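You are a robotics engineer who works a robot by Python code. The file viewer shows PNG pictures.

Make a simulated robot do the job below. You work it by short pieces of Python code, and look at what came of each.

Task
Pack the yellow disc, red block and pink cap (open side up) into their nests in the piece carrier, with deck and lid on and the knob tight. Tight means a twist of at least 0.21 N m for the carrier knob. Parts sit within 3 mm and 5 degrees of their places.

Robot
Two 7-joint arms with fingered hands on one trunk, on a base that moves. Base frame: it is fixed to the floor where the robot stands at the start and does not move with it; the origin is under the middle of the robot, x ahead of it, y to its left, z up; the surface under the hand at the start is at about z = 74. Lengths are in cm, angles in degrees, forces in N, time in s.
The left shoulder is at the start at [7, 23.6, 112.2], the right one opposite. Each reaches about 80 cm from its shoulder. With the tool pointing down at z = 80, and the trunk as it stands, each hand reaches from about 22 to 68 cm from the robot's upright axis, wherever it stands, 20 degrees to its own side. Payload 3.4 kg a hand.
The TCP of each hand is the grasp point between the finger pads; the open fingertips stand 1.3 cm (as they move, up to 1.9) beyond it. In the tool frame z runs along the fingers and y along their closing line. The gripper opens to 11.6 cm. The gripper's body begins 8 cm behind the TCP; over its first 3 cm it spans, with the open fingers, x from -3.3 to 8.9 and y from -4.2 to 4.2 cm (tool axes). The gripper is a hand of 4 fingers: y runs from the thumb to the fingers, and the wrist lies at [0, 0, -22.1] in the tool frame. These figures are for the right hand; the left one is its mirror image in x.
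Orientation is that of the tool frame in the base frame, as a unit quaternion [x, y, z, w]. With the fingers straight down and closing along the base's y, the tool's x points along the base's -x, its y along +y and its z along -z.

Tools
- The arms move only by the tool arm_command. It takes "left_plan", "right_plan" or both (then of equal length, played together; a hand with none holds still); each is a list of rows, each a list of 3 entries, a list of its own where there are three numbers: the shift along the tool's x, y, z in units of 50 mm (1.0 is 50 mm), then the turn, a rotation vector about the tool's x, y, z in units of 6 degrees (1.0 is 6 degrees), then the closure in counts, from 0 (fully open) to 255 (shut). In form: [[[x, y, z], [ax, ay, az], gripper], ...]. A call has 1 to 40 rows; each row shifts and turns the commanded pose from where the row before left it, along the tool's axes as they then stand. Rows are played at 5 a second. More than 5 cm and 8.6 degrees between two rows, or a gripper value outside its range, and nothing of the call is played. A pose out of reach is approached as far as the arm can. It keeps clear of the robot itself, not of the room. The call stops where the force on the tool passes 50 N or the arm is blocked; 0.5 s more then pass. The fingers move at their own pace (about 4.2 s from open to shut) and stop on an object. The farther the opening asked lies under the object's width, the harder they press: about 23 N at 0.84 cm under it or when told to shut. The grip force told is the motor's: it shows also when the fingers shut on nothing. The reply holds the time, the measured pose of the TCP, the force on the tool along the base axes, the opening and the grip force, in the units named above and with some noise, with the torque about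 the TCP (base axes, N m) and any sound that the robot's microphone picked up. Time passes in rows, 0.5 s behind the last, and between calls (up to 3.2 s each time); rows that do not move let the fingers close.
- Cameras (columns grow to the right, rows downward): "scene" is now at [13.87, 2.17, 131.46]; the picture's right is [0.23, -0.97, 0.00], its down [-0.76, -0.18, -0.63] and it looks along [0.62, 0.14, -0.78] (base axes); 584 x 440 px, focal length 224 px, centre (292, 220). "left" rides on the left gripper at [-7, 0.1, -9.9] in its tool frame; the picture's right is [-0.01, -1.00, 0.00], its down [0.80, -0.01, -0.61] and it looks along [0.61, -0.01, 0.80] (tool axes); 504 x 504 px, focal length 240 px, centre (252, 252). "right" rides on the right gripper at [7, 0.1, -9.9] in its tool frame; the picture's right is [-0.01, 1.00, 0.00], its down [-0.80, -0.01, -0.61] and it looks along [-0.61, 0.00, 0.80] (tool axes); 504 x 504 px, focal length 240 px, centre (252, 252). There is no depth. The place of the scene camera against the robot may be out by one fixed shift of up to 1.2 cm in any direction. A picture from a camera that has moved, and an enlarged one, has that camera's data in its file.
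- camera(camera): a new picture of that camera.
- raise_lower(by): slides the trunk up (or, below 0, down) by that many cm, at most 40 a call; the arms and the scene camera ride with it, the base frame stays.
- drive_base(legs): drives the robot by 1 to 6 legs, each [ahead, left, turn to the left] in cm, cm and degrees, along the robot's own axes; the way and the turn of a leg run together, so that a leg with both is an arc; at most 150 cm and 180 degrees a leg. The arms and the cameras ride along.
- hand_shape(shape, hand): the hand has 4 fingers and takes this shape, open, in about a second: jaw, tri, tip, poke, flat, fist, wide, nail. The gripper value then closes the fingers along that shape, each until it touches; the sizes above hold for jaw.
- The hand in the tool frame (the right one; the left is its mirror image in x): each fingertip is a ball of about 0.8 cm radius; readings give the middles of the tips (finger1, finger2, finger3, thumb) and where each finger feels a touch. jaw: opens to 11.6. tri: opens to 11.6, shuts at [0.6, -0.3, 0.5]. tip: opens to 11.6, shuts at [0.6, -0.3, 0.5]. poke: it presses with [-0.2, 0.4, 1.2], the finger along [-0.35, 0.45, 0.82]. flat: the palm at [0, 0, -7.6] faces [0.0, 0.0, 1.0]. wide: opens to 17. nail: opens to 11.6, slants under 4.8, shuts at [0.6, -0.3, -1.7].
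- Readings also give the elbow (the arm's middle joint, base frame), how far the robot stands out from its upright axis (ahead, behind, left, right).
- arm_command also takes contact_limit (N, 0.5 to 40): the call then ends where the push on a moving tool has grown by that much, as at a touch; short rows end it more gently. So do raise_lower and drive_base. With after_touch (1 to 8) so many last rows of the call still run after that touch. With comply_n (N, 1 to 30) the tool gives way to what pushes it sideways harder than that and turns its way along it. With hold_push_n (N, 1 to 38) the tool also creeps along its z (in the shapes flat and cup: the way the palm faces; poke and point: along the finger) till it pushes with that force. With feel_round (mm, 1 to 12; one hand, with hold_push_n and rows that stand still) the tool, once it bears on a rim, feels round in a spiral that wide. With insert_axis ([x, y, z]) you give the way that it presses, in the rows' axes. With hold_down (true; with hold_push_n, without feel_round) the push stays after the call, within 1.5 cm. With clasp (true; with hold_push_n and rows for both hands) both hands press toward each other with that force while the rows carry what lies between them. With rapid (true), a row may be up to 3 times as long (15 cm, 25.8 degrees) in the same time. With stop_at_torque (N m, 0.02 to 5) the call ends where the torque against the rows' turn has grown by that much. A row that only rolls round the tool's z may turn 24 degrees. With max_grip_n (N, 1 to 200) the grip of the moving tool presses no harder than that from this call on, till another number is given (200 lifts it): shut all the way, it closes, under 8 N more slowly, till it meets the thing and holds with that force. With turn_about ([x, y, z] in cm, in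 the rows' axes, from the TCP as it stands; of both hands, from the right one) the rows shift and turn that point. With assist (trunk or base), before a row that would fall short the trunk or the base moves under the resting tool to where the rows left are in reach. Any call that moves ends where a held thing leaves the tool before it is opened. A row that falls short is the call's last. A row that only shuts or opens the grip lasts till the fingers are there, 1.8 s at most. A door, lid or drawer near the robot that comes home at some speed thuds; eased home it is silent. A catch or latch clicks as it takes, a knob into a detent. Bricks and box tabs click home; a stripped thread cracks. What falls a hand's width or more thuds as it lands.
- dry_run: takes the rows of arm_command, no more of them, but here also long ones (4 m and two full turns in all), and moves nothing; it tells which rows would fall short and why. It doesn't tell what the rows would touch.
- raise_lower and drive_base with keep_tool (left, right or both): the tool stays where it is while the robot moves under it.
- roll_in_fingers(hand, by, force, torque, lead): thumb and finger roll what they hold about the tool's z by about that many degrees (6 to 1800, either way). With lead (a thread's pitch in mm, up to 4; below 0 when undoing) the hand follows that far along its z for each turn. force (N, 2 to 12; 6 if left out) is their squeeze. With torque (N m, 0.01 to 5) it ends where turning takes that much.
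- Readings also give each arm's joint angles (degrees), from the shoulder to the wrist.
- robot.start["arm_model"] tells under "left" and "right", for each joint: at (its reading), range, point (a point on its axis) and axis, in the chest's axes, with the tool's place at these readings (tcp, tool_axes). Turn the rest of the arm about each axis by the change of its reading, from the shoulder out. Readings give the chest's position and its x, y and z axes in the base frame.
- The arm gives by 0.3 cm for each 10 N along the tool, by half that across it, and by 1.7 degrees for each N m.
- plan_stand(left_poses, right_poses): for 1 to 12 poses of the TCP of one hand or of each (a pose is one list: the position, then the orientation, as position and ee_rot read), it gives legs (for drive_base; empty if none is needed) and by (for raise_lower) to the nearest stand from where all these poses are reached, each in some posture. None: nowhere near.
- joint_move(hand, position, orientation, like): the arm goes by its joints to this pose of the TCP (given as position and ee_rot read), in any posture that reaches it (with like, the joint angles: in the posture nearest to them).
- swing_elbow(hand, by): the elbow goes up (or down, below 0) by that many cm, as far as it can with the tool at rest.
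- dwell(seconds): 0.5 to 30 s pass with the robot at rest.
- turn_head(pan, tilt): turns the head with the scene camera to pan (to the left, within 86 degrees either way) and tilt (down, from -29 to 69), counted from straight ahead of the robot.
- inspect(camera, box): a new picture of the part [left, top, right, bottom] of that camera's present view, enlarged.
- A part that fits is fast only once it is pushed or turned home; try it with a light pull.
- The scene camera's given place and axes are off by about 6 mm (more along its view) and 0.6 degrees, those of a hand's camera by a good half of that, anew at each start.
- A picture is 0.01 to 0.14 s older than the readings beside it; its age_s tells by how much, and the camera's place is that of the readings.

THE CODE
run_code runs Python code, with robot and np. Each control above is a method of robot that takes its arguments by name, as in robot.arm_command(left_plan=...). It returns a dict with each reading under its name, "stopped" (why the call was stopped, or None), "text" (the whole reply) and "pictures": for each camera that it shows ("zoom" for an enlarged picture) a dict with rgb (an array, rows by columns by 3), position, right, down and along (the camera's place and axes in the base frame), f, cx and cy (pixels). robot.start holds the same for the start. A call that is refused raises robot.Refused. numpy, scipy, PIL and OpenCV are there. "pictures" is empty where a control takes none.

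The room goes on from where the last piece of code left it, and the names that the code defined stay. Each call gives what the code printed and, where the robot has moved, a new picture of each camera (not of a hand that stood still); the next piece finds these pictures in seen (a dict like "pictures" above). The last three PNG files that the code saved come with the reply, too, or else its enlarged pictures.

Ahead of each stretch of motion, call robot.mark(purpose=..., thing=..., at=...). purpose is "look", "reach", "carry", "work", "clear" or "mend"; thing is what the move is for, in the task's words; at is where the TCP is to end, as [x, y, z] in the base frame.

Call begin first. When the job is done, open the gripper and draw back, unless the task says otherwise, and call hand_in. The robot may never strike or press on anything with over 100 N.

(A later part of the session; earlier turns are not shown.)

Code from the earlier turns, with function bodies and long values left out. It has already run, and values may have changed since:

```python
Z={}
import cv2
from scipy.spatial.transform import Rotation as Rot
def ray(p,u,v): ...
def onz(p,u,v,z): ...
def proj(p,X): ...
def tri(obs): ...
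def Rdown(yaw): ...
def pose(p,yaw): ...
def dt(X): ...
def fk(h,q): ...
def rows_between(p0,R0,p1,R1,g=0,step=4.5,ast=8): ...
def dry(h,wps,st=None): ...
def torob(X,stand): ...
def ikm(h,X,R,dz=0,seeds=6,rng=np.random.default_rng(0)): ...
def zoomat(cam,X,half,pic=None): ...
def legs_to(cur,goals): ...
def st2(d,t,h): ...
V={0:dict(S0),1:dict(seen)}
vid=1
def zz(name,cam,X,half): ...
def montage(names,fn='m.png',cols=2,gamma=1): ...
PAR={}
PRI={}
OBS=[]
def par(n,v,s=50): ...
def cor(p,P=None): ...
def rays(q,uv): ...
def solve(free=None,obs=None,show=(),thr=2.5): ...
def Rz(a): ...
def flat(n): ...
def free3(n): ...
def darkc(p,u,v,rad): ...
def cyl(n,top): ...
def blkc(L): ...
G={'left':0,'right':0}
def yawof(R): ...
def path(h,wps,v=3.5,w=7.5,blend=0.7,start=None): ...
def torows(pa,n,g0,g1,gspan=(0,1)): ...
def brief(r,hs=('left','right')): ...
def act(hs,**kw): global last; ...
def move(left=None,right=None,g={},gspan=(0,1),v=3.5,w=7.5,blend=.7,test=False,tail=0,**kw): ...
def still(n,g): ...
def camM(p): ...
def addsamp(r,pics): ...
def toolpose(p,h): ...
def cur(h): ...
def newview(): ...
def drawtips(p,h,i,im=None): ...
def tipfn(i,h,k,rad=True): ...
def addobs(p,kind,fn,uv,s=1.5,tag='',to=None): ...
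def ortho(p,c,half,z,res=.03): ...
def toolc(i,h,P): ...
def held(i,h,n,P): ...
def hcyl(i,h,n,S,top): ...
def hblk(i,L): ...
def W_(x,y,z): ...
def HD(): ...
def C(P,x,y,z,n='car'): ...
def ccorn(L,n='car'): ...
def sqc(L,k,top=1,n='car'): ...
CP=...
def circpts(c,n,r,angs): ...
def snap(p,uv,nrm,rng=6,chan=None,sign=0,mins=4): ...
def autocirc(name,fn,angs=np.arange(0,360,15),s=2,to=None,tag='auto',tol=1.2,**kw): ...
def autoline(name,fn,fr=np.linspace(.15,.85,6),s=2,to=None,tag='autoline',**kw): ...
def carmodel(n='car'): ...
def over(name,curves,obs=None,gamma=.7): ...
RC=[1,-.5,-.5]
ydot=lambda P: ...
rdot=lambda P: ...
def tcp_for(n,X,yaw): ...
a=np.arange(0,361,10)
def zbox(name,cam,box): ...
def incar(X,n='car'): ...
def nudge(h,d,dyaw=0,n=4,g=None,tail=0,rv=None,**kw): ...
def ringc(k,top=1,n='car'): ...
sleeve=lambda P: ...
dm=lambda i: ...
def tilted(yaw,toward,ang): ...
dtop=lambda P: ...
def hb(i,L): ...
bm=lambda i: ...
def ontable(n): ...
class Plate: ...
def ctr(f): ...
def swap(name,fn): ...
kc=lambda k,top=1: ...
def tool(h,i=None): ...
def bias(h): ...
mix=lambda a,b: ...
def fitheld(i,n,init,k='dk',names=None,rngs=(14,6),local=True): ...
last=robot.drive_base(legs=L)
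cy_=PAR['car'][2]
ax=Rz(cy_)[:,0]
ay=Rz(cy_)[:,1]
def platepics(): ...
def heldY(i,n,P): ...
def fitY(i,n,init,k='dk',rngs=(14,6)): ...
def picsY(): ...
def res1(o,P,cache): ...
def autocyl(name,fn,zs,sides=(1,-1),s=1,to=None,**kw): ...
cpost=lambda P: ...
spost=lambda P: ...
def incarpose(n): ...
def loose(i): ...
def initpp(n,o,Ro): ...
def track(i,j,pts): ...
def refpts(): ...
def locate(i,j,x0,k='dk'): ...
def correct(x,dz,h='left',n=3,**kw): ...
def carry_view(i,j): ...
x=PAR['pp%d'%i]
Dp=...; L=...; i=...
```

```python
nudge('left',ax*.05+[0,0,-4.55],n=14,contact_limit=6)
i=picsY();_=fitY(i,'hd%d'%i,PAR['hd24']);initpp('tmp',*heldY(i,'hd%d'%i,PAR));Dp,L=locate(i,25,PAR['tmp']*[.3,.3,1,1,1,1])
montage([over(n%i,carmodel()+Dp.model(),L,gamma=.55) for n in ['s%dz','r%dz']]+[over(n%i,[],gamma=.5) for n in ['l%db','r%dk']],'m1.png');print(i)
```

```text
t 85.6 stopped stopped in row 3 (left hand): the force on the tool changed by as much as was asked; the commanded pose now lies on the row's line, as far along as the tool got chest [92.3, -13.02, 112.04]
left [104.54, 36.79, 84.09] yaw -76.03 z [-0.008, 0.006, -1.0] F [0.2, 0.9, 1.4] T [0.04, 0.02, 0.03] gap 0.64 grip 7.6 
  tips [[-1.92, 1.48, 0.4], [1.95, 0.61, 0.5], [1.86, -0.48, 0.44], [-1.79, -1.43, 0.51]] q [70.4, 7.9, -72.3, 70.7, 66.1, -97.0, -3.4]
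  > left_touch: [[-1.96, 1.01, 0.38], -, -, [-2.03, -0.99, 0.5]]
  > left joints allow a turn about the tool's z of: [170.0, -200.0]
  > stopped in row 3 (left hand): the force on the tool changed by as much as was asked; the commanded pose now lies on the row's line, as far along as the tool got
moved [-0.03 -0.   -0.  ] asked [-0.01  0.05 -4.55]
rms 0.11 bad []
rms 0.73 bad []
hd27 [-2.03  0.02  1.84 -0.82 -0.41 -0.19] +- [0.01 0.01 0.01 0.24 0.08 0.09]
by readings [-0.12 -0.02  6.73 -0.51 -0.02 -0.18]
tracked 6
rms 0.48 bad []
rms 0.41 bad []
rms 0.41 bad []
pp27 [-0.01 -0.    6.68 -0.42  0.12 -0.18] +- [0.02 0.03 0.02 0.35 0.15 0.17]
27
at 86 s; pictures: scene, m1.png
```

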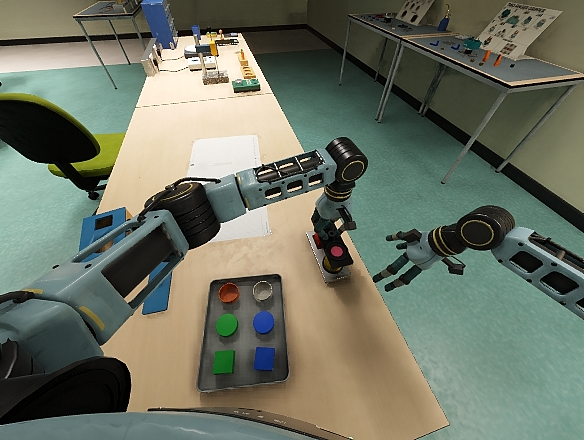

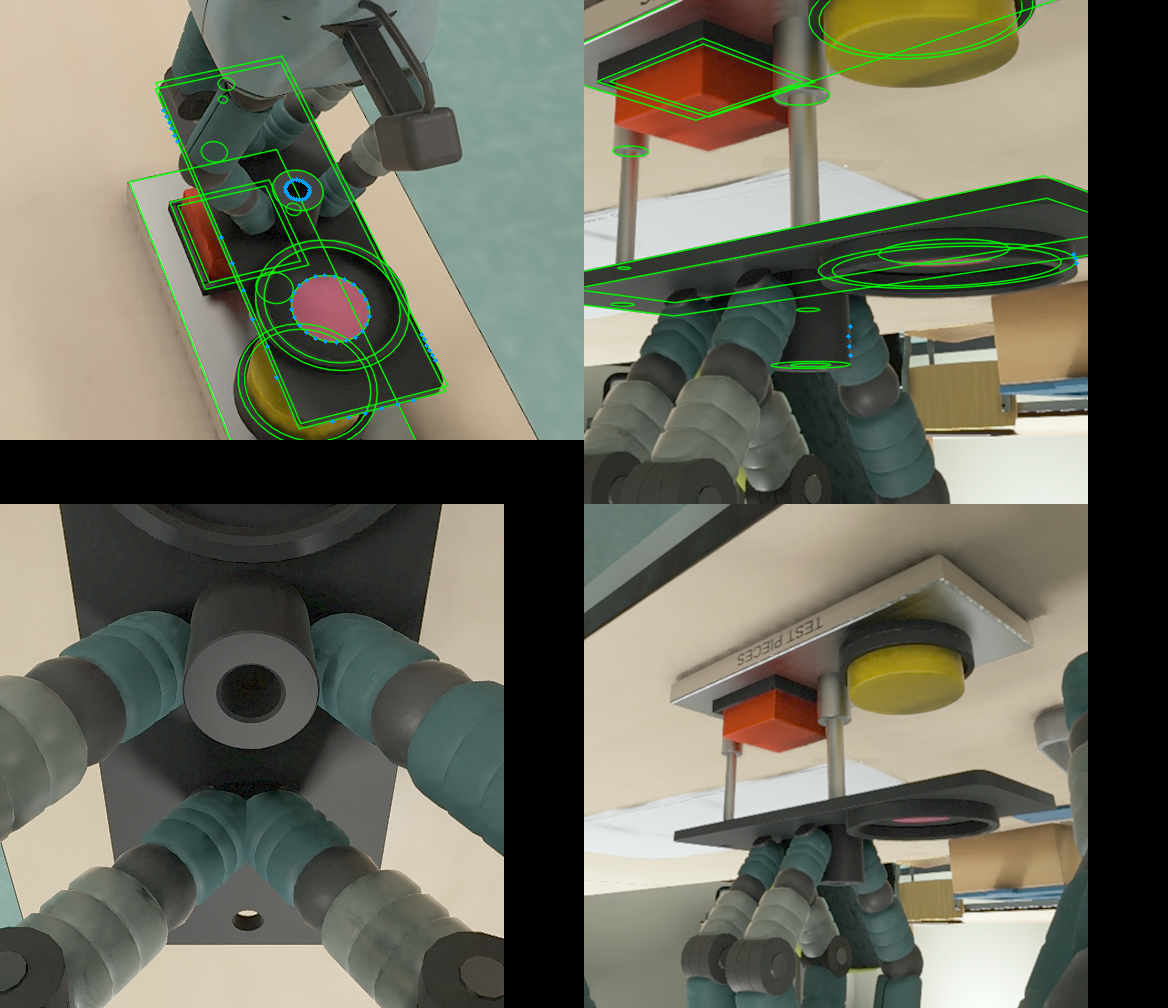

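```python
def steps(h,ds,g=None,**kw):
    p,R=cur(h);g=G[h] if g is None else g
    r=act([h],**{h+'_plan':[[(R.inv().apply(np.array(d,float))/5).tolist(),[0,0,0],int(g)] for d in ds]},**kw);print('moved',cur(h)[0]-p,'asked',np.sum(ds,0));return r
lat=ax*.04-ay*.11
steps('left',[lat/2+[0,0,.04],lat/2,[0,0,-.1],[0,0,-.2]]+[[0,0,-.355]]*12,contact_limit=6)
i=picsY();_=fitY(i,'hd%d'%i,PAR['hd24']);initpp('tmp',*heldY(i,'hd%d'%i,PAR));Dp,L=locate(i,25,PAR['tmp']*[.3,.3,1,1,1,1])
montage([over(n%i,carmodel()+Dp.model(),L,gamma=.55) for n in ['s%dz','r%dz']]+[over(n%i,[],gamma=.5) for n in ['l%db','r%dk']],'m1.png');print(i)
```

```text
t 89.1 stopped None chest [92.35, -13.05, 112.06]
left [104.37, 36.95, 79.59] yaw -76.03 z [-0.008, 0.006, -1.0] F [2.4, 0.9, 1.8] T [0.11, -0.01, 0.02] gap 0.74 grip 8.3 
  tips [[-1.89, 1.56, 0.37], [1.95, 0.61, 0.5], [1.86, -0.48, 0.44], [-1.85, -1.54, 0.35]] q [66.6, 7.5, -74.2, 68.0, 63.3, -92.3, -5.0]
  > left_touch: [[-1.95, 0.96, 0.37], -, -, [-2.03, -0.86, 0.45]]
  > left joints allow a turn about the tool's z of: [170.0, -200.0]
moved [-0.15  0.09 -4.33] asked [ 0.1   0.07 -4.52]
rms 0.4 bad []
rms 1.04 bad [('l28a:autoline', [5.0, -1.0, 1.0, 1.0])]
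hd28 [-2.07  0.04  1.8  -0.45 -0.49 -0.46] +- [0.01 0.01 0.01 0.25 0.09 0.1 ]
by readings [-0.04  0.08  2.43 -0.18 -0.05  0.08]
tracked 5
rms 0.31 bad []
rms 0.44 bad []
rms 0.41 bad []
pp28 [ 0.09  0.1   2.26 -0.02  0.07  0.04] +- [0.03 0.04 0.03 0.36 0.2  0.17]
28
at 89 s; pictures: scene, left, m1.png
```

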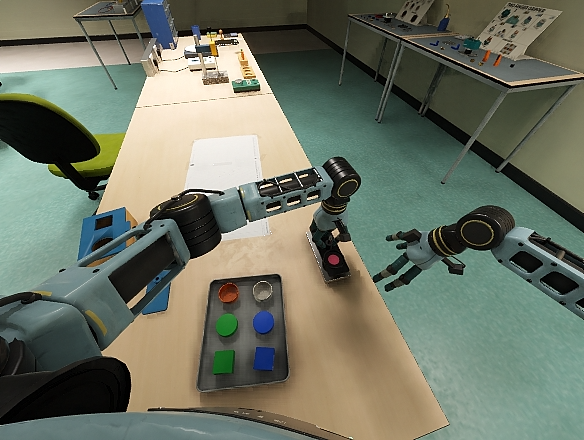

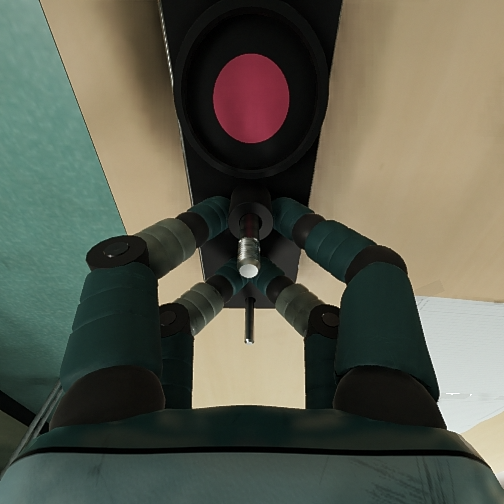

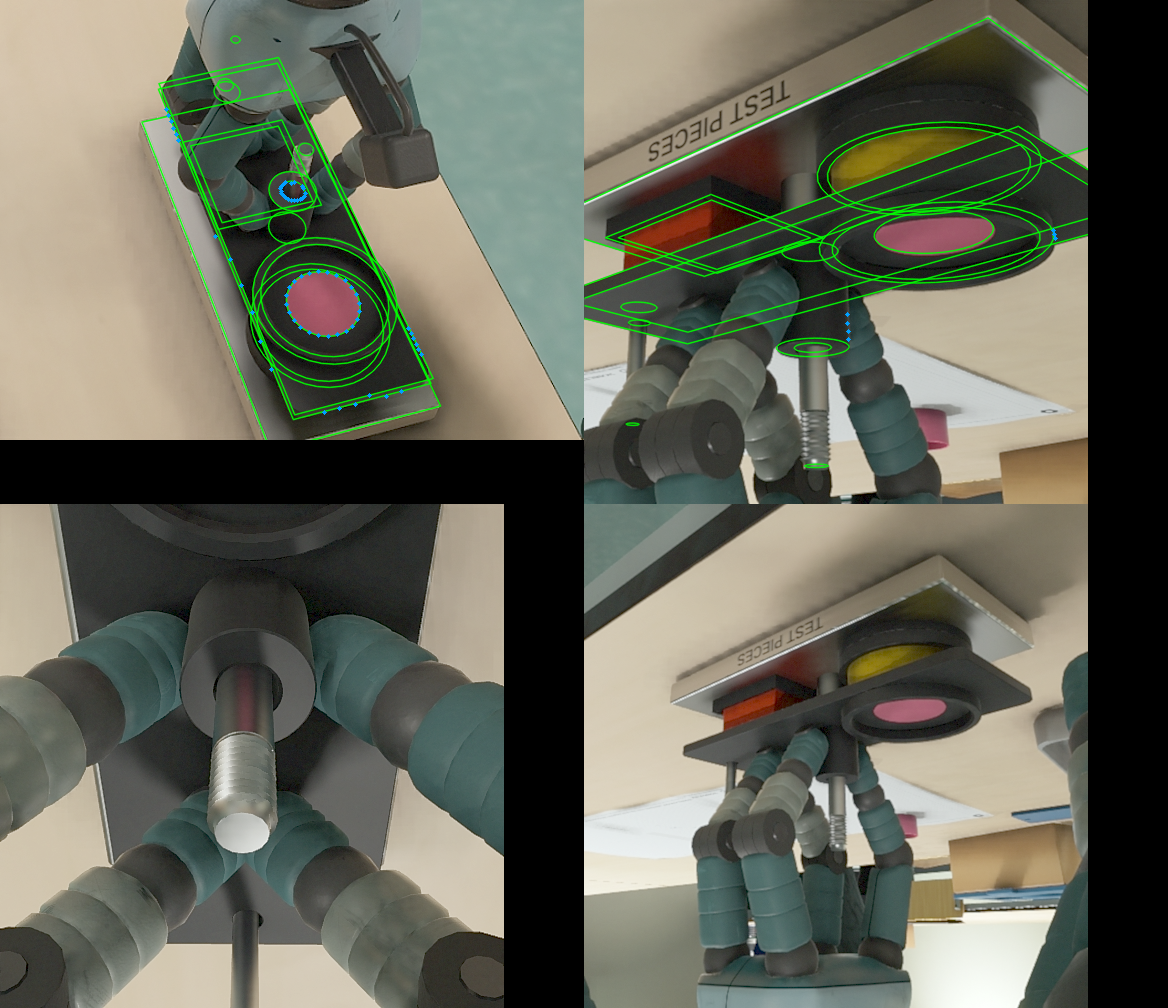

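```python
pl,Rl=cur('left');TC=np.r_[PAR['cap'],PAR['zt'][0]+1.55+.43];Rc=Rdown(cy_-180);print(TC,PAR['capS'])
wl=[(np.r_[pl[:2],87],Rl),(TC+(pl-TC)*[.12,.12,0]+[0,0,8],Rc),(TC+[0,0,3.5],Rc)]
assert move(left=wl+[(TC,Rc)],test=True)
robot.mark(purpose='clear',thing='deck',at=np.r_[pl[:2],87].round(1).tolist())
act(['left'],left_plan=still(1,170))
robot.mark(purpose='reach',thing='pink cap',at=TC.round(1).tolist())
move(left=wl,g=dict(left=128),blend=.5)
newview();i=vid;zz('l%dc'%i,'left',TC-[0,0,1],80);zz('s%dk'%i,'scene',C(PAR,0,0,4),56);zz('r%dk'%i,'right',C(PAR,0,0,4),105);zz('r%dz'%i,'right',C(PAR,-1,0,4),63);zz('s%dz'%i,'scene',C(PAR,0,0,3),48);zz('s%dc'%i,'scene',TC,48)
montage([over(n%i,[],gamma=.5) for n in ['l%dc','s%dz','r%dk','r%dz']],'m1.png');print(i)
```

```text
[63.43 48.12 76.1 ] [2.44 2.11]
rows 18 DRY: ['every row is in reach']
t 90.9 stopped None chest [92.32, -13.03, 112.05]
left [104.23, 36.95, 79.52] yaw -76.03 z [-0.008, 0.006, -1.0] F [1.2, 0.3, 0.1] T [-0.03, 0.01, 0.03] gap 3.93 grip 0.0 
  tips [[-1.91, 2.83, 0.54], [1.86, 2.87, 0.44], [1.92, -2.78, 0.51], [-1.74, -2.69, 0.58]] q [66.5, 7.6, -74.3, 68.1, 63.3, -92.2, -5.0]
  > left_mean force: [0.98, -0.05, 1.19]
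  > left_touch: [[-1.96, 3.06, 1.4], -, -, -]
  > right_mean force: [-0.1, -0.15, 0.19]
  > left joints allow a turn about the tool's z of: [170.0, -200.0]
t 95.5 stopped None chest [92.19, -13.05, 112.16]
left [63.49, 47.83, 79.2] yaw -75.3 z [0.006, 0.001, -1.0] F [-0.6, 0.4, -1.0] T [-0.02, 0.01, 0.01] gap 5.77 grip 0.1 
  tips [[-1.94, 3.72, 0.42], [1.88, 3.72, 0.45], [1.94, -3.64, 0.5], [-1.82, -3.74, 0.52]] q [58.6, 58.4, -62.2, 72.2, 75.1, -85.2, -50.6]
  > left joints allow a turn about the tool's z of: [120.0, -220.0]
29
at 95 s; pictures: scene, left, m1.png
```

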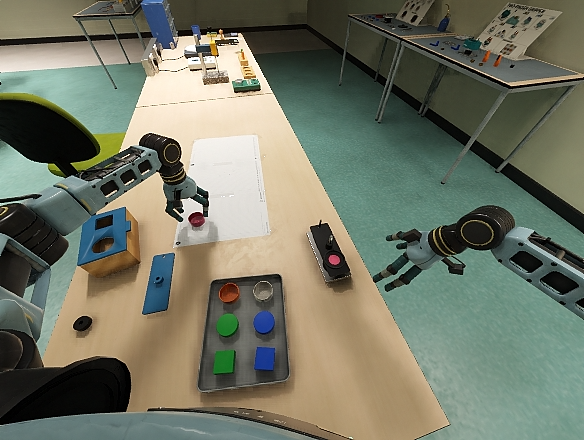

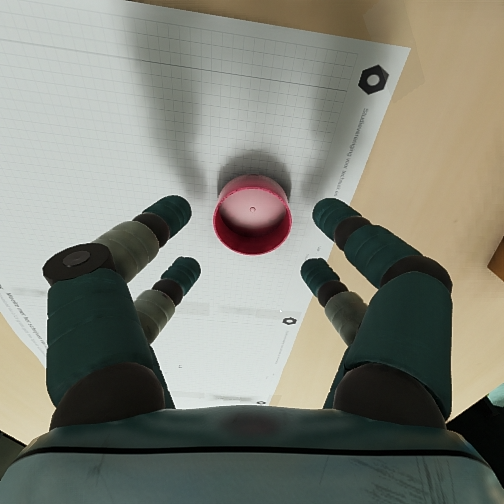

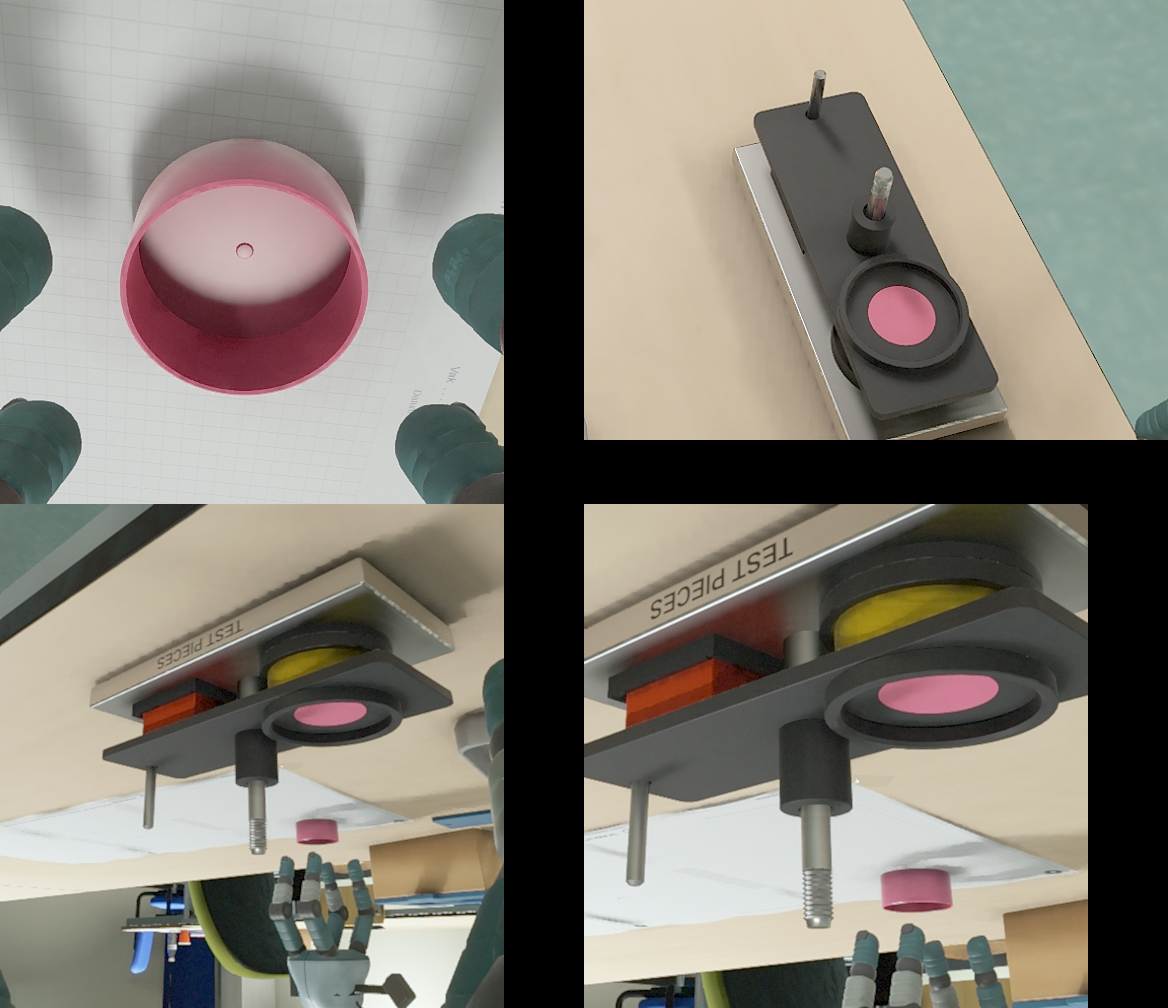

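```python
par(('v',29,'right'),np.zeros(6),[.1,.1,.1,.2,.2,.2])
addobs('l29c','circ',cyl('cap',1),[(120,284),(368.5,285),(244,178.5),(244,394.5)]);addobs('l29c','circ',cyl('cap',0),[(244,138)],2.5);addobs('l29c','pt',lambda P:np.r_[P['cap'],P['capdot']],(244.5,251))
X=flat('H1')(PAR);p=zz('H1left29','left',X,60);addobs('H1left29','pt',flat('H1'),darkc(p,*proj(cor(p),X),110),2)
p=zz('H1scene29','scene',X,48);addobs('H1scene29','pt',flat('H1'),darkc(p,*proj(cor(p),X),22),1);addobs('r29z','pt',flat('H1'),(466.5,368),1)
par('car2',PAR['car'],[.3,.3,1])
for n,d_ in dict(s29z=dict(top=(301,172.5),stop=(236.5,73.5)),r29z=dict(top=(234.5,422),stop=(50.5,381))).items():
    for k,uv in d_.items(): addobs(n,'pt',lambda P,k=k:CP[k](P,'car2'),uv,1.2,k)
addobs('s29z','pt',ccorn([(1,1),(-1,-1)],'car2'),[(150.5,147.5),(422.5,410)],1.5);addobs('r29k','pt',ccorn([(1,-1),(-1,-1),(-1,1)],'car2'),[(90,201),(363.5,77),(453,146.5)],1.5)
par('dseat2',[0,0,2.18,0,0,0],[.05,.05,.1,.4,.3,.4]);DS=Plate(lambda P:(C(P,*P['dseat2'][:3],'car2'),Rz(P['car2'][2])@Rot.from_rotvec(np.radians(P['dseat2'][3:])).as_matrix()))
solve(show=['car','car2'])
autocirc('s29z',DS.dot(),chan=RC,sign=-1,rng=6);autocirc('r29z',DS.dot(),angs=np.arange(60,240,15),chan=RC,sign=-1,rng=6);autocyl('r29z',DS.boss(),np.linspace(-.8,-.2,3),rng=6,s=2)
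addobs('r29z','circ',DS.ring(0),[(350,245),(473.5,196),(241,209)],1.5);autoline('s29z',DS.edge([(.9,-1,1),(-.1,-1,1)]));autoline('s29z',DS.edge([(.9,1,0),(.75,1,0)]));addobs('r29z','circ',DS.boss(),[(250,310)])
solve(show=['car','car2','dseat2','dkR','dkB','cap','capS','postH','zt'])
print(tool('left')[0],bias('left'))
TC=np.r_[PAR['cap'],PAR['zt'][0]+1.55+.43];b_=bias('left')
move(left=[(TC+b_*1+[0,0,-.15],Rc)],v=1.2,contact_limit=5)
newview();i=vid;zz('l%dc'%i,'left',TC-[0,0,1],80)
for k,an in [(1,np.arange(0,360,15))]: print(autocirc('l%dc'%i,cyl('cap',1),angs=np.r_[np.arange(0,30,8),np.arange(70,140,10),np.arange(180,210,8)],chan=RC,sign=-1,rng=14,tol=2))
solve(show=['cap']);t,R=tool('left');print(t,R.inv().apply(np.r_[PAR['cap'],PAR['zt']]-t))
montage([over('l%dc'%i,[circpts(*cyl('cap',k)(PAR),a) for k in (0,1)])],'m1.png',cols=1)
```

```text
rms 0.44 bad []
car [105.01  34.88 104.3 ] +- [0.03 0.03 0.06]
car2 [104.96  34.81 104.18] +- [0.06 0.06 0.21]
rms 0.44 bad []
car [105.01  34.88 104.31] +- [0.03 0.03 0.06]
car2 [104.95  34.82 104.17] +- [0.06 0.05 0.19]
dseat2 [0.02 0.04 2.28 0.07 0.11 0.01] +- [0.03 0.03 0.05 0.37 0.26 0.24]
dkR [2.9  2.57 0.98] +- [0.01 0.02 0.06]
dkB [0.99 0.5  2.67] +- [0.01 0.01 0.04]
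cap [63.44 48.12] +- [0.02 0.03]
capS [2.44 2.13] +- [0.01 0.05]
postH [8.01 5.99 2.19] +- [0.02 0.02 0.03]
zt [74.11] +- [0.05]
[63.58 47.83 79.27] [0.09 0.06 0.01]
t 97.4 stopped None chest [92.18, -13.04, 112.16]
left [63.48, 48.25, 75.69] yaw -75.94 z [0.0, 0.0, -1.0] F [0.2, -0.4, 0.0] T [0.01, -0.01, -0.01] gap 5.77 grip 0.1 
  tips [[-1.94, 3.72, 0.42], [1.88, 3.72, 0.45], [1.94, -3.64, 0.5], [-1.82, -3.74, 0.52]] q [56.5, 55.3, -63.1, 67.2, 73.6, -81.6, -52.9]
  > left joints allow a turn about the tool's z of: [120.0, -230.0]
15
rms 0.44 bad []
cap [63.45 48.12] +- [0.02 0.02]
[63.5  48.19 75.93] [-0.05 -0.06  1.82]
at 97 s; pictures: scene, left, m1.png
```

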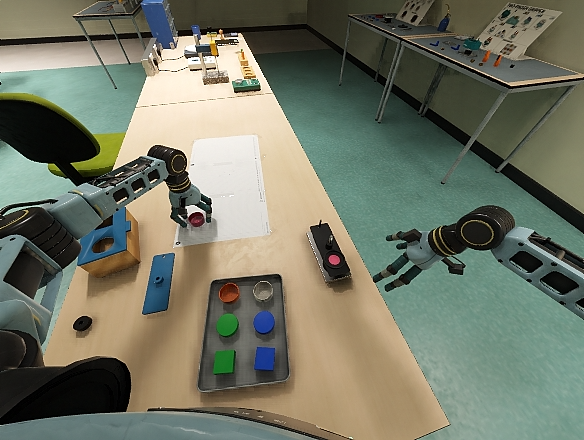

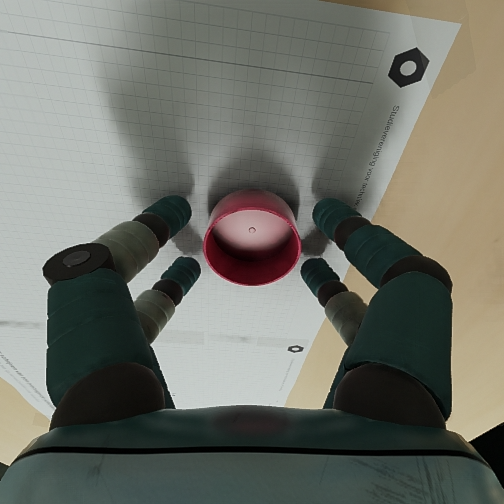

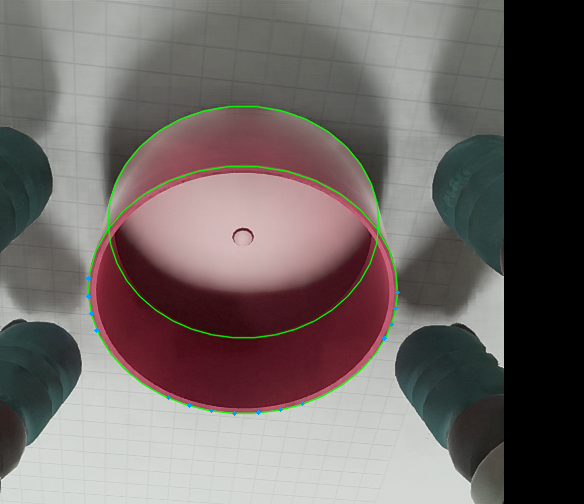

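```python
act(['left'],left_plan=still(3,255),max_grip_n=10)
assert last['left_finger_gap']>2.7 and last['left_grasp_force']>4
def fitcap(i,n,init):
    zbox('l%dc'%i,'left',[172,150,332,310]);par(n,init,[.3,.3,.15,1,1,.01]);L=[]
    for rg in (14,5):
        L=[];autocirc('l%dc'%i,hcyl(i,'left',n,'capS',1),angs=np.r_[np.arange(0,30,6),np.arange(70,140,8),np.arange(180,210,6)],rng=rg,tol=2,to=L,s=1,chan=RC,sign=-1)
        autocirc('l%dc'%i,hcyl(i,'left',n,'capS',0),angs=np.arange(260,310,10),rng=rg,to=L,s=3,chan=RC,sign=-1,mins=2)
        solve(free=[n],obs=L,show=[n])
    return L
newview();fitcap(vid,'hcap',[0,0,1.82,0,0,0])
NP=ctr(DS.dot())(PAR);T,R=tcp_for('hcap',NP,cy_-180);pl,Rl=cur('left');print(T)
wl=[(pl+[0,0,5],Rl),(T-ax*.8+ay*5+[0,0,5],R),(T-ax*.3+[0,0,3.5],R),(T+[0,0,1.1],R)]
robot.mark(purpose='carry',thing='pink cap',at=T.round(2).tolist())
move(left=wl,v=3,blend=.5)
newview();i=vid;L=fitcap(i,'hcap2',PAR['hcap']);zbox('l%da'%i,'left',[152,100,352,300]);zbox('l%db'%i,'left',[192,260,312,380]);zz('r%dz'%i,'right',NP,50);zz('r%dk'%i,'right',C(PAR,0,0,4),105);zz('s%dk'%i,'scene',C(PAR,0,0,4),56)
print(i,incar(held(i,'left','hcap2',PAR)[0],'car2'),incar(NP,'car2'))
montage([over(n%i,[],L,gamma=.45) for n in ['l%da','l%db','l%dc','r%dz']],'m1.png')
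```

```text
t 99.3 stopped None chest [92.18, -13.04, 112.16]
left [63.46, 48.27, 75.7] yaw -75.94 z [-0.001, -0.002, -1.0] F [0.0, 0.7, 0.6] T [0.02, -0.02, 0.01] gap 3.18 grip 10.2 
  tips [[-1.92, 2.31, 0.47], [1.86, 2.33, 0.4], [1.87, -2.27, 0.46], [-1.91, -2.17, 0.4]] q [56.5, 55.4, -63.1, 67.1, 73.5, -81.6, -52.9]
  > left_mean force: [-0.1, 0.01, -0.28]
  > left_touch: [[-1.6, 1.76, 0.42], [1.64, 1.9, 0.44], [1.56, -1.79, 0.32], [-1.67, -1.69, 0.4]]
  > right_mean force: [0.13, -0.13, -0.02]
  > left joints allow a turn about the tool's z of: [120.0, -230.0]
rms 0.17 bad []
hcap [ 0.08 -0.01  1.69  0.43 -0.34 -0.  ] +- [0.02 0.01 0.02 0.5  0.67 0.01]
rms 0.16 bad []
hcap [ 0.08 -0.01  1.69  0.45 -0.39  0.  ] +- [0.02 0.01 0.02 0.53 0.67 0.01]
[105.96  30.66  79.92]
t 104.7 stopped None chest [92.3, -13.11, 112.19]
left [105.81, 30.83, 81.06] yaw -75.87 z [0.009, 0.011, -1.0] F [0.4, -0.1, -0.2] T [0.02, 0.03, 0.02] gap 3.13 grip 9.7 
  tips [[-1.91, 2.2, 0.42], [1.86, 2.33, 0.4], [1.9, -2.25, 0.53], [-1.7, -2.26, 0.41]] q [64.7, 8.9, -74.9, 82.3, 62.8, -95.9, 7.0]
  > left_touch: [[-1.57, 1.78, 0.48], [1.52, 1.83, 0.38], [1.59, -1.89, 0.54], [-1.48, -1.76, 0.41]]
  > left joints allow a turn about the tool's z of: [180.0, -190.0]
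rms 0.31 bad []
hcap2 [ 0.08 -0.05  1.74 -0.41 -0.24 -0.  ] +- [0.02 0.01 0.02 0.54 0.67 0.01]
rms 0.19 bad []
hcap2 [ 0.08 -0.05  1.73 -0.41 -0.4  -0.  ] +- [0.02 0.01 0.02 0.53 0.67 0.01]
32 [-4.12  0.05  3.86] [-4.18  0.04  2.77]
at 105 s; pictures: scene, left, m1.png
```

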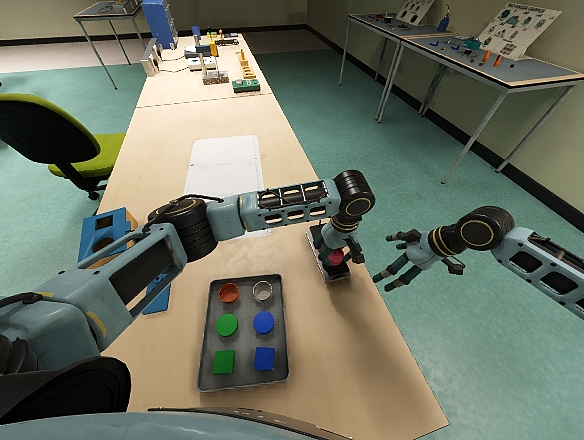

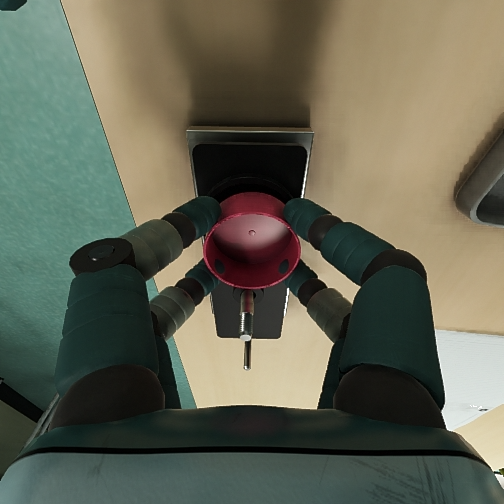

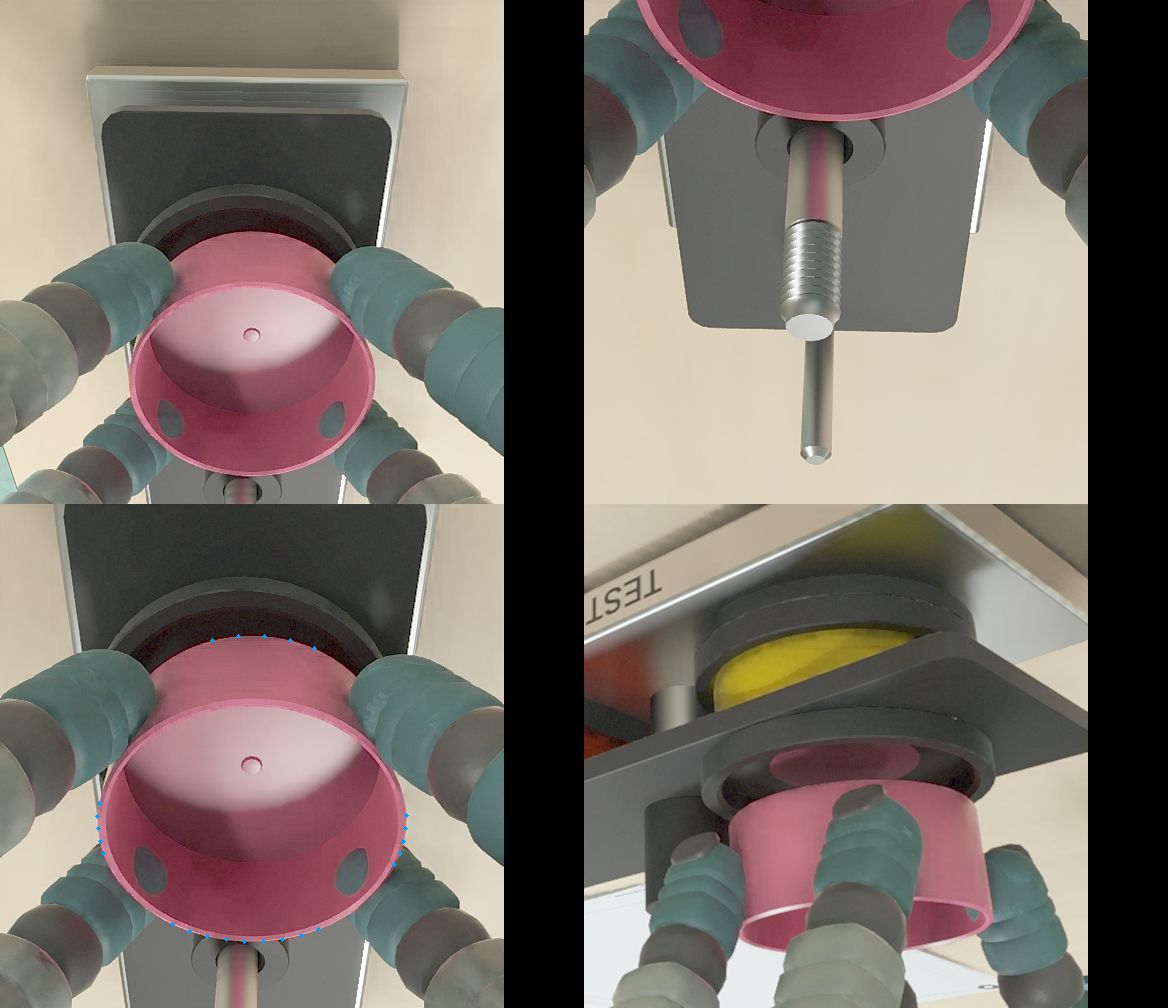

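```python
par(('v',32,'right'),np.zeros(6),[.1,.1,.1,.2,.2,.2])
OBS.extend(L)
c2=lambda k:(lambda P:CP[k](P,'car2'))
addobs('l32a','pt',ccorn([(-1,-1),(-1,1)],'car2'),[(85,75),(408.5,80)],2);addobs('l32b','pt',c2('top'),(225.5,327),1);addobs('l32b','pt',c2('stop'),(232,460),1)
addobs('l32b','circ',DS.boss(),[(171,144),(302,146)]);addobs('l32b','line',DS.edge([(1,1,1),(1,-1,1)]),[(125,327.5),(350,332.5)]);addobs('l32a','line',DS.edge([(-1,-1,1),(1,-1,1)]),[(102,130),(113.5,238)]);addobs('l32a','line',DS.edge([(-1,1,1),(1,1,1)]),[(391.5,136),(376.5,243)]);addobs('l32a','line',DS.edge([(-1,1,1),(-1,-1,1)]),[(125,111),(370,115)],2)
addobs('l32c','circ',DS.ring(0),[(247,86)],2)
hc=hcyl(32,'left','hcap2','capS',1)
addobs('r32z','cyl',hc,[(146,330),(155,415),(394,305),(408,405)],1.2);addobs('r32z','circ',hc,[(225,448),(350,442)],1.5);addobs('r32z','cyl',DS.ring(0),[(117.5,275),(411,262)],1.2);addobs('r32z','cyl',DS.boss(),[(60,315),(62,390)],1.2)
addobs('r32z','line',DS.edge([(-1,1,1),(1,1,1)]),[(420,256),(500,229)],2)
PRI['hcap2']=(PRI['hcap2'][0],np.array([.3,.3,.15,.7,.7,.01]))
solve(show=['car2','dseat2','hcap2','dkR','capS'])
o,Ro=held(32,'left','hcap2',PAR);NP=ctr(DS.dot())(PAR);print(incar(o,'car2'),incar(NP,'car2'),Ro[:,2],NP-o)
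```

```text
rms 0.49 bad [('l14b:', [0.0, 1.0, -6.0]), ('r32z:', [5.0, 9.0])]
car2 [105.04  34.82 104.31] +- [0.04 0.04 0.12]
dseat2 [ 0.03  0.04  2.23 -0.34 -0.32 -0.05] +- [0.02 0.02 0.04 0.28 0.14 0.16]
hcap2 [ 0.02 -0.07  1.68  0.2  -0.42 -0.  ] +- [0.04 0.03 0.06 0.44 0.46 0.01]
dkR [2.88 2.56 1.05] +- [0.01 0.02 0.05]
capS [2.42 2.14] +- [0.01 0.04]
[-4.13  0.24  3.9 ] [-4.17  0.05  2.68] [-0. -0.  1.] [ 0.2   0.01 -1.23]
at 105 s; pictures: none, as the robot has not moved
```

```python
steps('left',[[.11,0,-.1],[.09,-.02,-.12],[0,0,-.15],[0,0,-.17],[0,0,-.17],[0,0,-.17],[0,0,-.17],[0,0,-.15],[0,0,0]],contact_limit=4)
newview();i=vid;L=fitcap(i,'hcap3',PAR['hcap2']);zbox('l%da'%i,'left',[152,110,352,310]);zbox('l%db'%i,'left',[187,270,317,400]);zz('r%dz'%i,'right',NP,50);zz('s%dz'%i,'scene',NP,40)
print(i,incar(held(i,'left','hcap3',PAR)[0],'car2'))
montage([over(n%i,[],[],gamma=.45) for n in ['l%da','l%db','s%dz','r%dz']],'m1.png')
```

```text
t 106.6 stopped None chest [92.24, -13.03, 112.13]
left [106.21, 30.78, 79.95] yaw -75.87 z [0.008, 0.014, -1.0] F [0.2, -0.5, 3.8] T [0.03, 0.1, 0.0] gap 3.13 grip 10.5 
  tips [[-1.91, 2.2, 0.42], [1.86, 2.33, 0.4], [1.9, -2.25, 0.53], [-1.7, -2.26, 0.41]] q [63.9, 8.1, -75.6, 80.9, 62.0, -94.7, 6.6]
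  > left_touch: [[-1.67, 1.82, 0.42], [1.52, 1.82, 0.55], [1.6, -2.04, 0.64], [-1.46, -1.79, 0.38]]
  > left joints allow a turn about the tool's z of: [180.0, -190.0]
moved [ 0.16 -0.01 -1.04] asked [ 0.2  -0.02 -1.2 ]
rms 1.3 bad [('l33c:auto', [-9.0, -10.0, -11.0])]
hcap3 [ 0.06 -0.06  1.7  -0.11 -1.34 -0.  ] +- [0.02 0.01 0.02 0.51 0.69 0.01]
rms 0.64 bad []
hcap3 [ 0.07 -0.06  1.7  -0.17 -1.39 -0.  ] +- [0.02 0.01 0.02 0.52 0.68 0.01]
33 [-4.16  0.    2.86]
at 107 s; pictures: scene, left, m1.png
```

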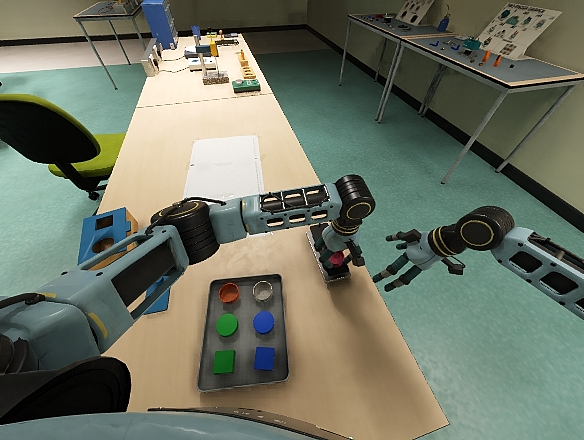

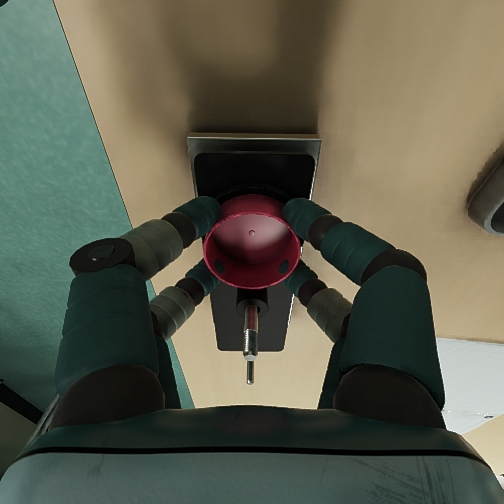

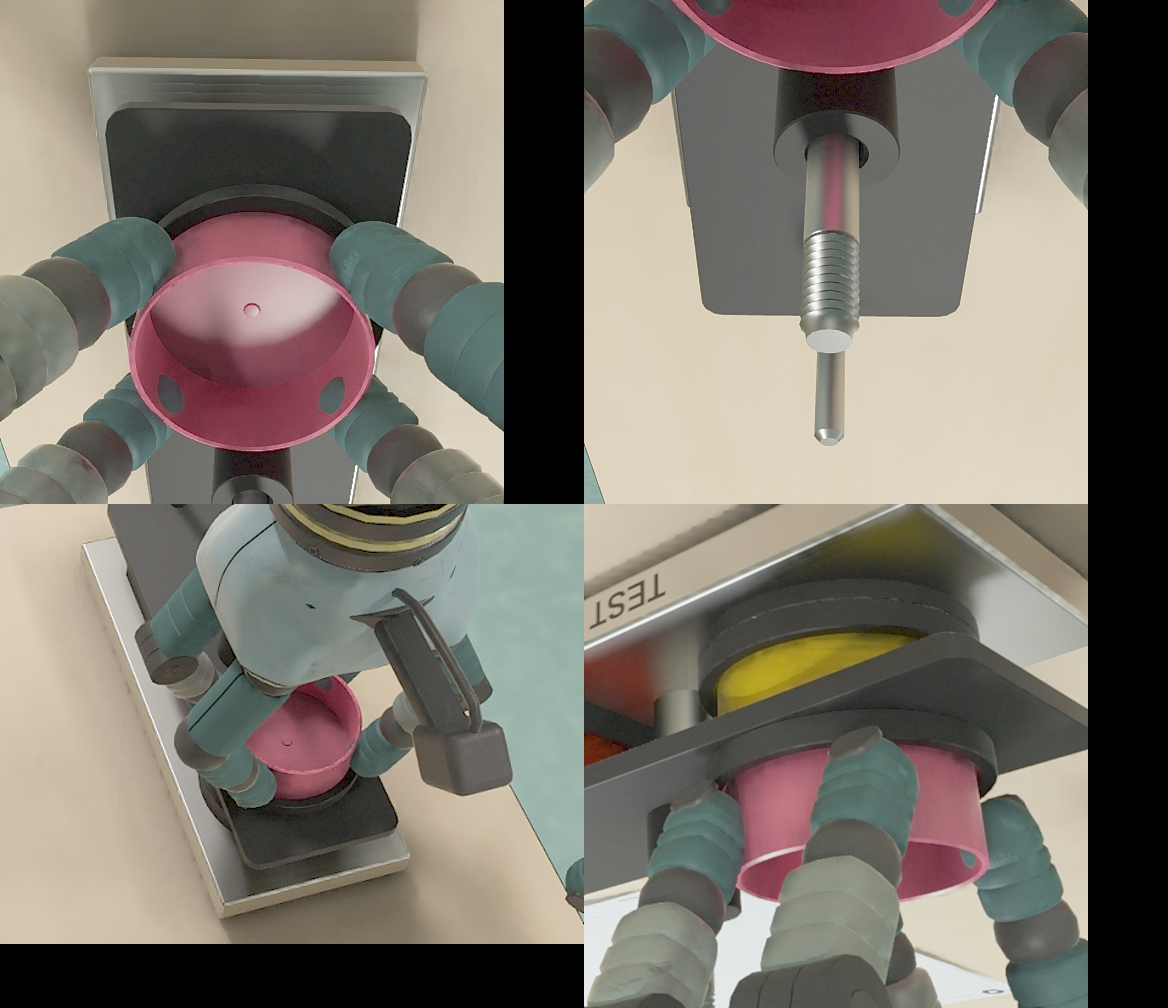

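```python
lb=PAR['lidboss'];dd=PAR['lidhole']-lb;lyaw=np.degrees(np.arctan2(dd[1],dd[0]));print(lb,lyaw)
par('lid',[lb[0],lb[1],lyaw]);par('ldS',[8.5,2.94,.42],[.1,.1,.15]);par('ldB',[1,.5,1.62],[.1,.1,.2]);LD=Plate(ontable('lid'),'ld')
swap('lidboss',ctr(LD.bore()));swap('lidhole',ctr(LD.hole()))
TL=np.r_[lb[:2],PAR['zt'][0]+1.7]+Rz(lyaw)@[1.8,0,0];RL=Rdown(lyaw-180);pl,Rl=cur('left')
wl=[(pl-ax*1.2+[0,0,5.5],Rl),(TL+(pl-TL)*[.15,.15,0]+[0,0,7.5],RL),(TL+[0,0,3],RL)]
assert move(left=wl+[(TL,RL)],test=True)
robot.mark(purpose='clear',thing='pink cap',at=wl[0][0].round(1).tolist())
act(['left'],left_plan=still(1,158))
robot.mark(purpose='reach',thing='lid',at=TL.round(1).tolist())
move(left=wl,blend=.45,v=3.2)
newview();i=vid;zbox('l%da'%i,'left',[92,0,412,320]);zbox('l%db'%i,'left',[177,145,327,295]);zz('s%dz'%i,'scene',C(PAR,0,0,3),48);zz('r%dz'%i,'right',C(PAR,-1,0,4),63);zz('r%dk'%i,'right',C(PAR,0,0,4),105);zz('s%dk'%i,'scene',C(PAR,0,0,4),56);zz('s%dl'%i,'scene',lb,48)
montage([over(n%i,LD.model(),gamma=.6) for n in ['l%da','s%dl']]+[over(n%i,[],gamma=.6) for n in ['l%db','s%dz','r%dz','r%dk']],'m1.png');print(i)
```

```text
[58.5  27.16 75.79] 101.18354271839338
rows 19 DRY: ['every row is in reach']
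t 107.6 stopped None chest [92.26, -12.98, 112.12]
left [106.13, 30.84, 79.83] yaw -75.87 z [0.009, 0.011, -1.0] F [0.4, 0.5, 0.4] T [-0.01, -0.03, -0.01] gap 4.44 grip 0.1 
  tips [[-1.89, 2.98, 0.41], [1.92, 3.03, 0.43], [1.91, -2.99, 0.55], [-1.88, -3.01, 0.41]] q [63.8, 8.1, -75.6, 80.8, 61.9, -94.5, 6.6]
  > left_mean force: [-0.3, -0.35, 1.8]
  > right_mean force: [0.05, -0.15, -0.02]
  > left joints allow a turn about the tool's z of: [180.0, -190.0]
t 113.0 stopped None chest [92.04, -13.21, 112.25]
left [58.17, 28.57, 78.69] yaw -78.81 z [0.006, -0.005, -1.0] F [0.0, 0.0, 0.2] T [0.01, 0.0, 0.01] gap 4.45 grip 0.0 
  tips [[-1.89, 2.98, 0.41], [1.92, 3.03, 0.43], [1.91, -2.99, 0.55], [-1.88, -3.01, 0.41]] q [40.3, 101.0, -67.1, 120.2, 84.2, -63.2, -42.1]
  > left joints allow a turn about the tool's z of: [130.0, -210.0]
34
at 113 s; pictures: scene, left, m1.png
```

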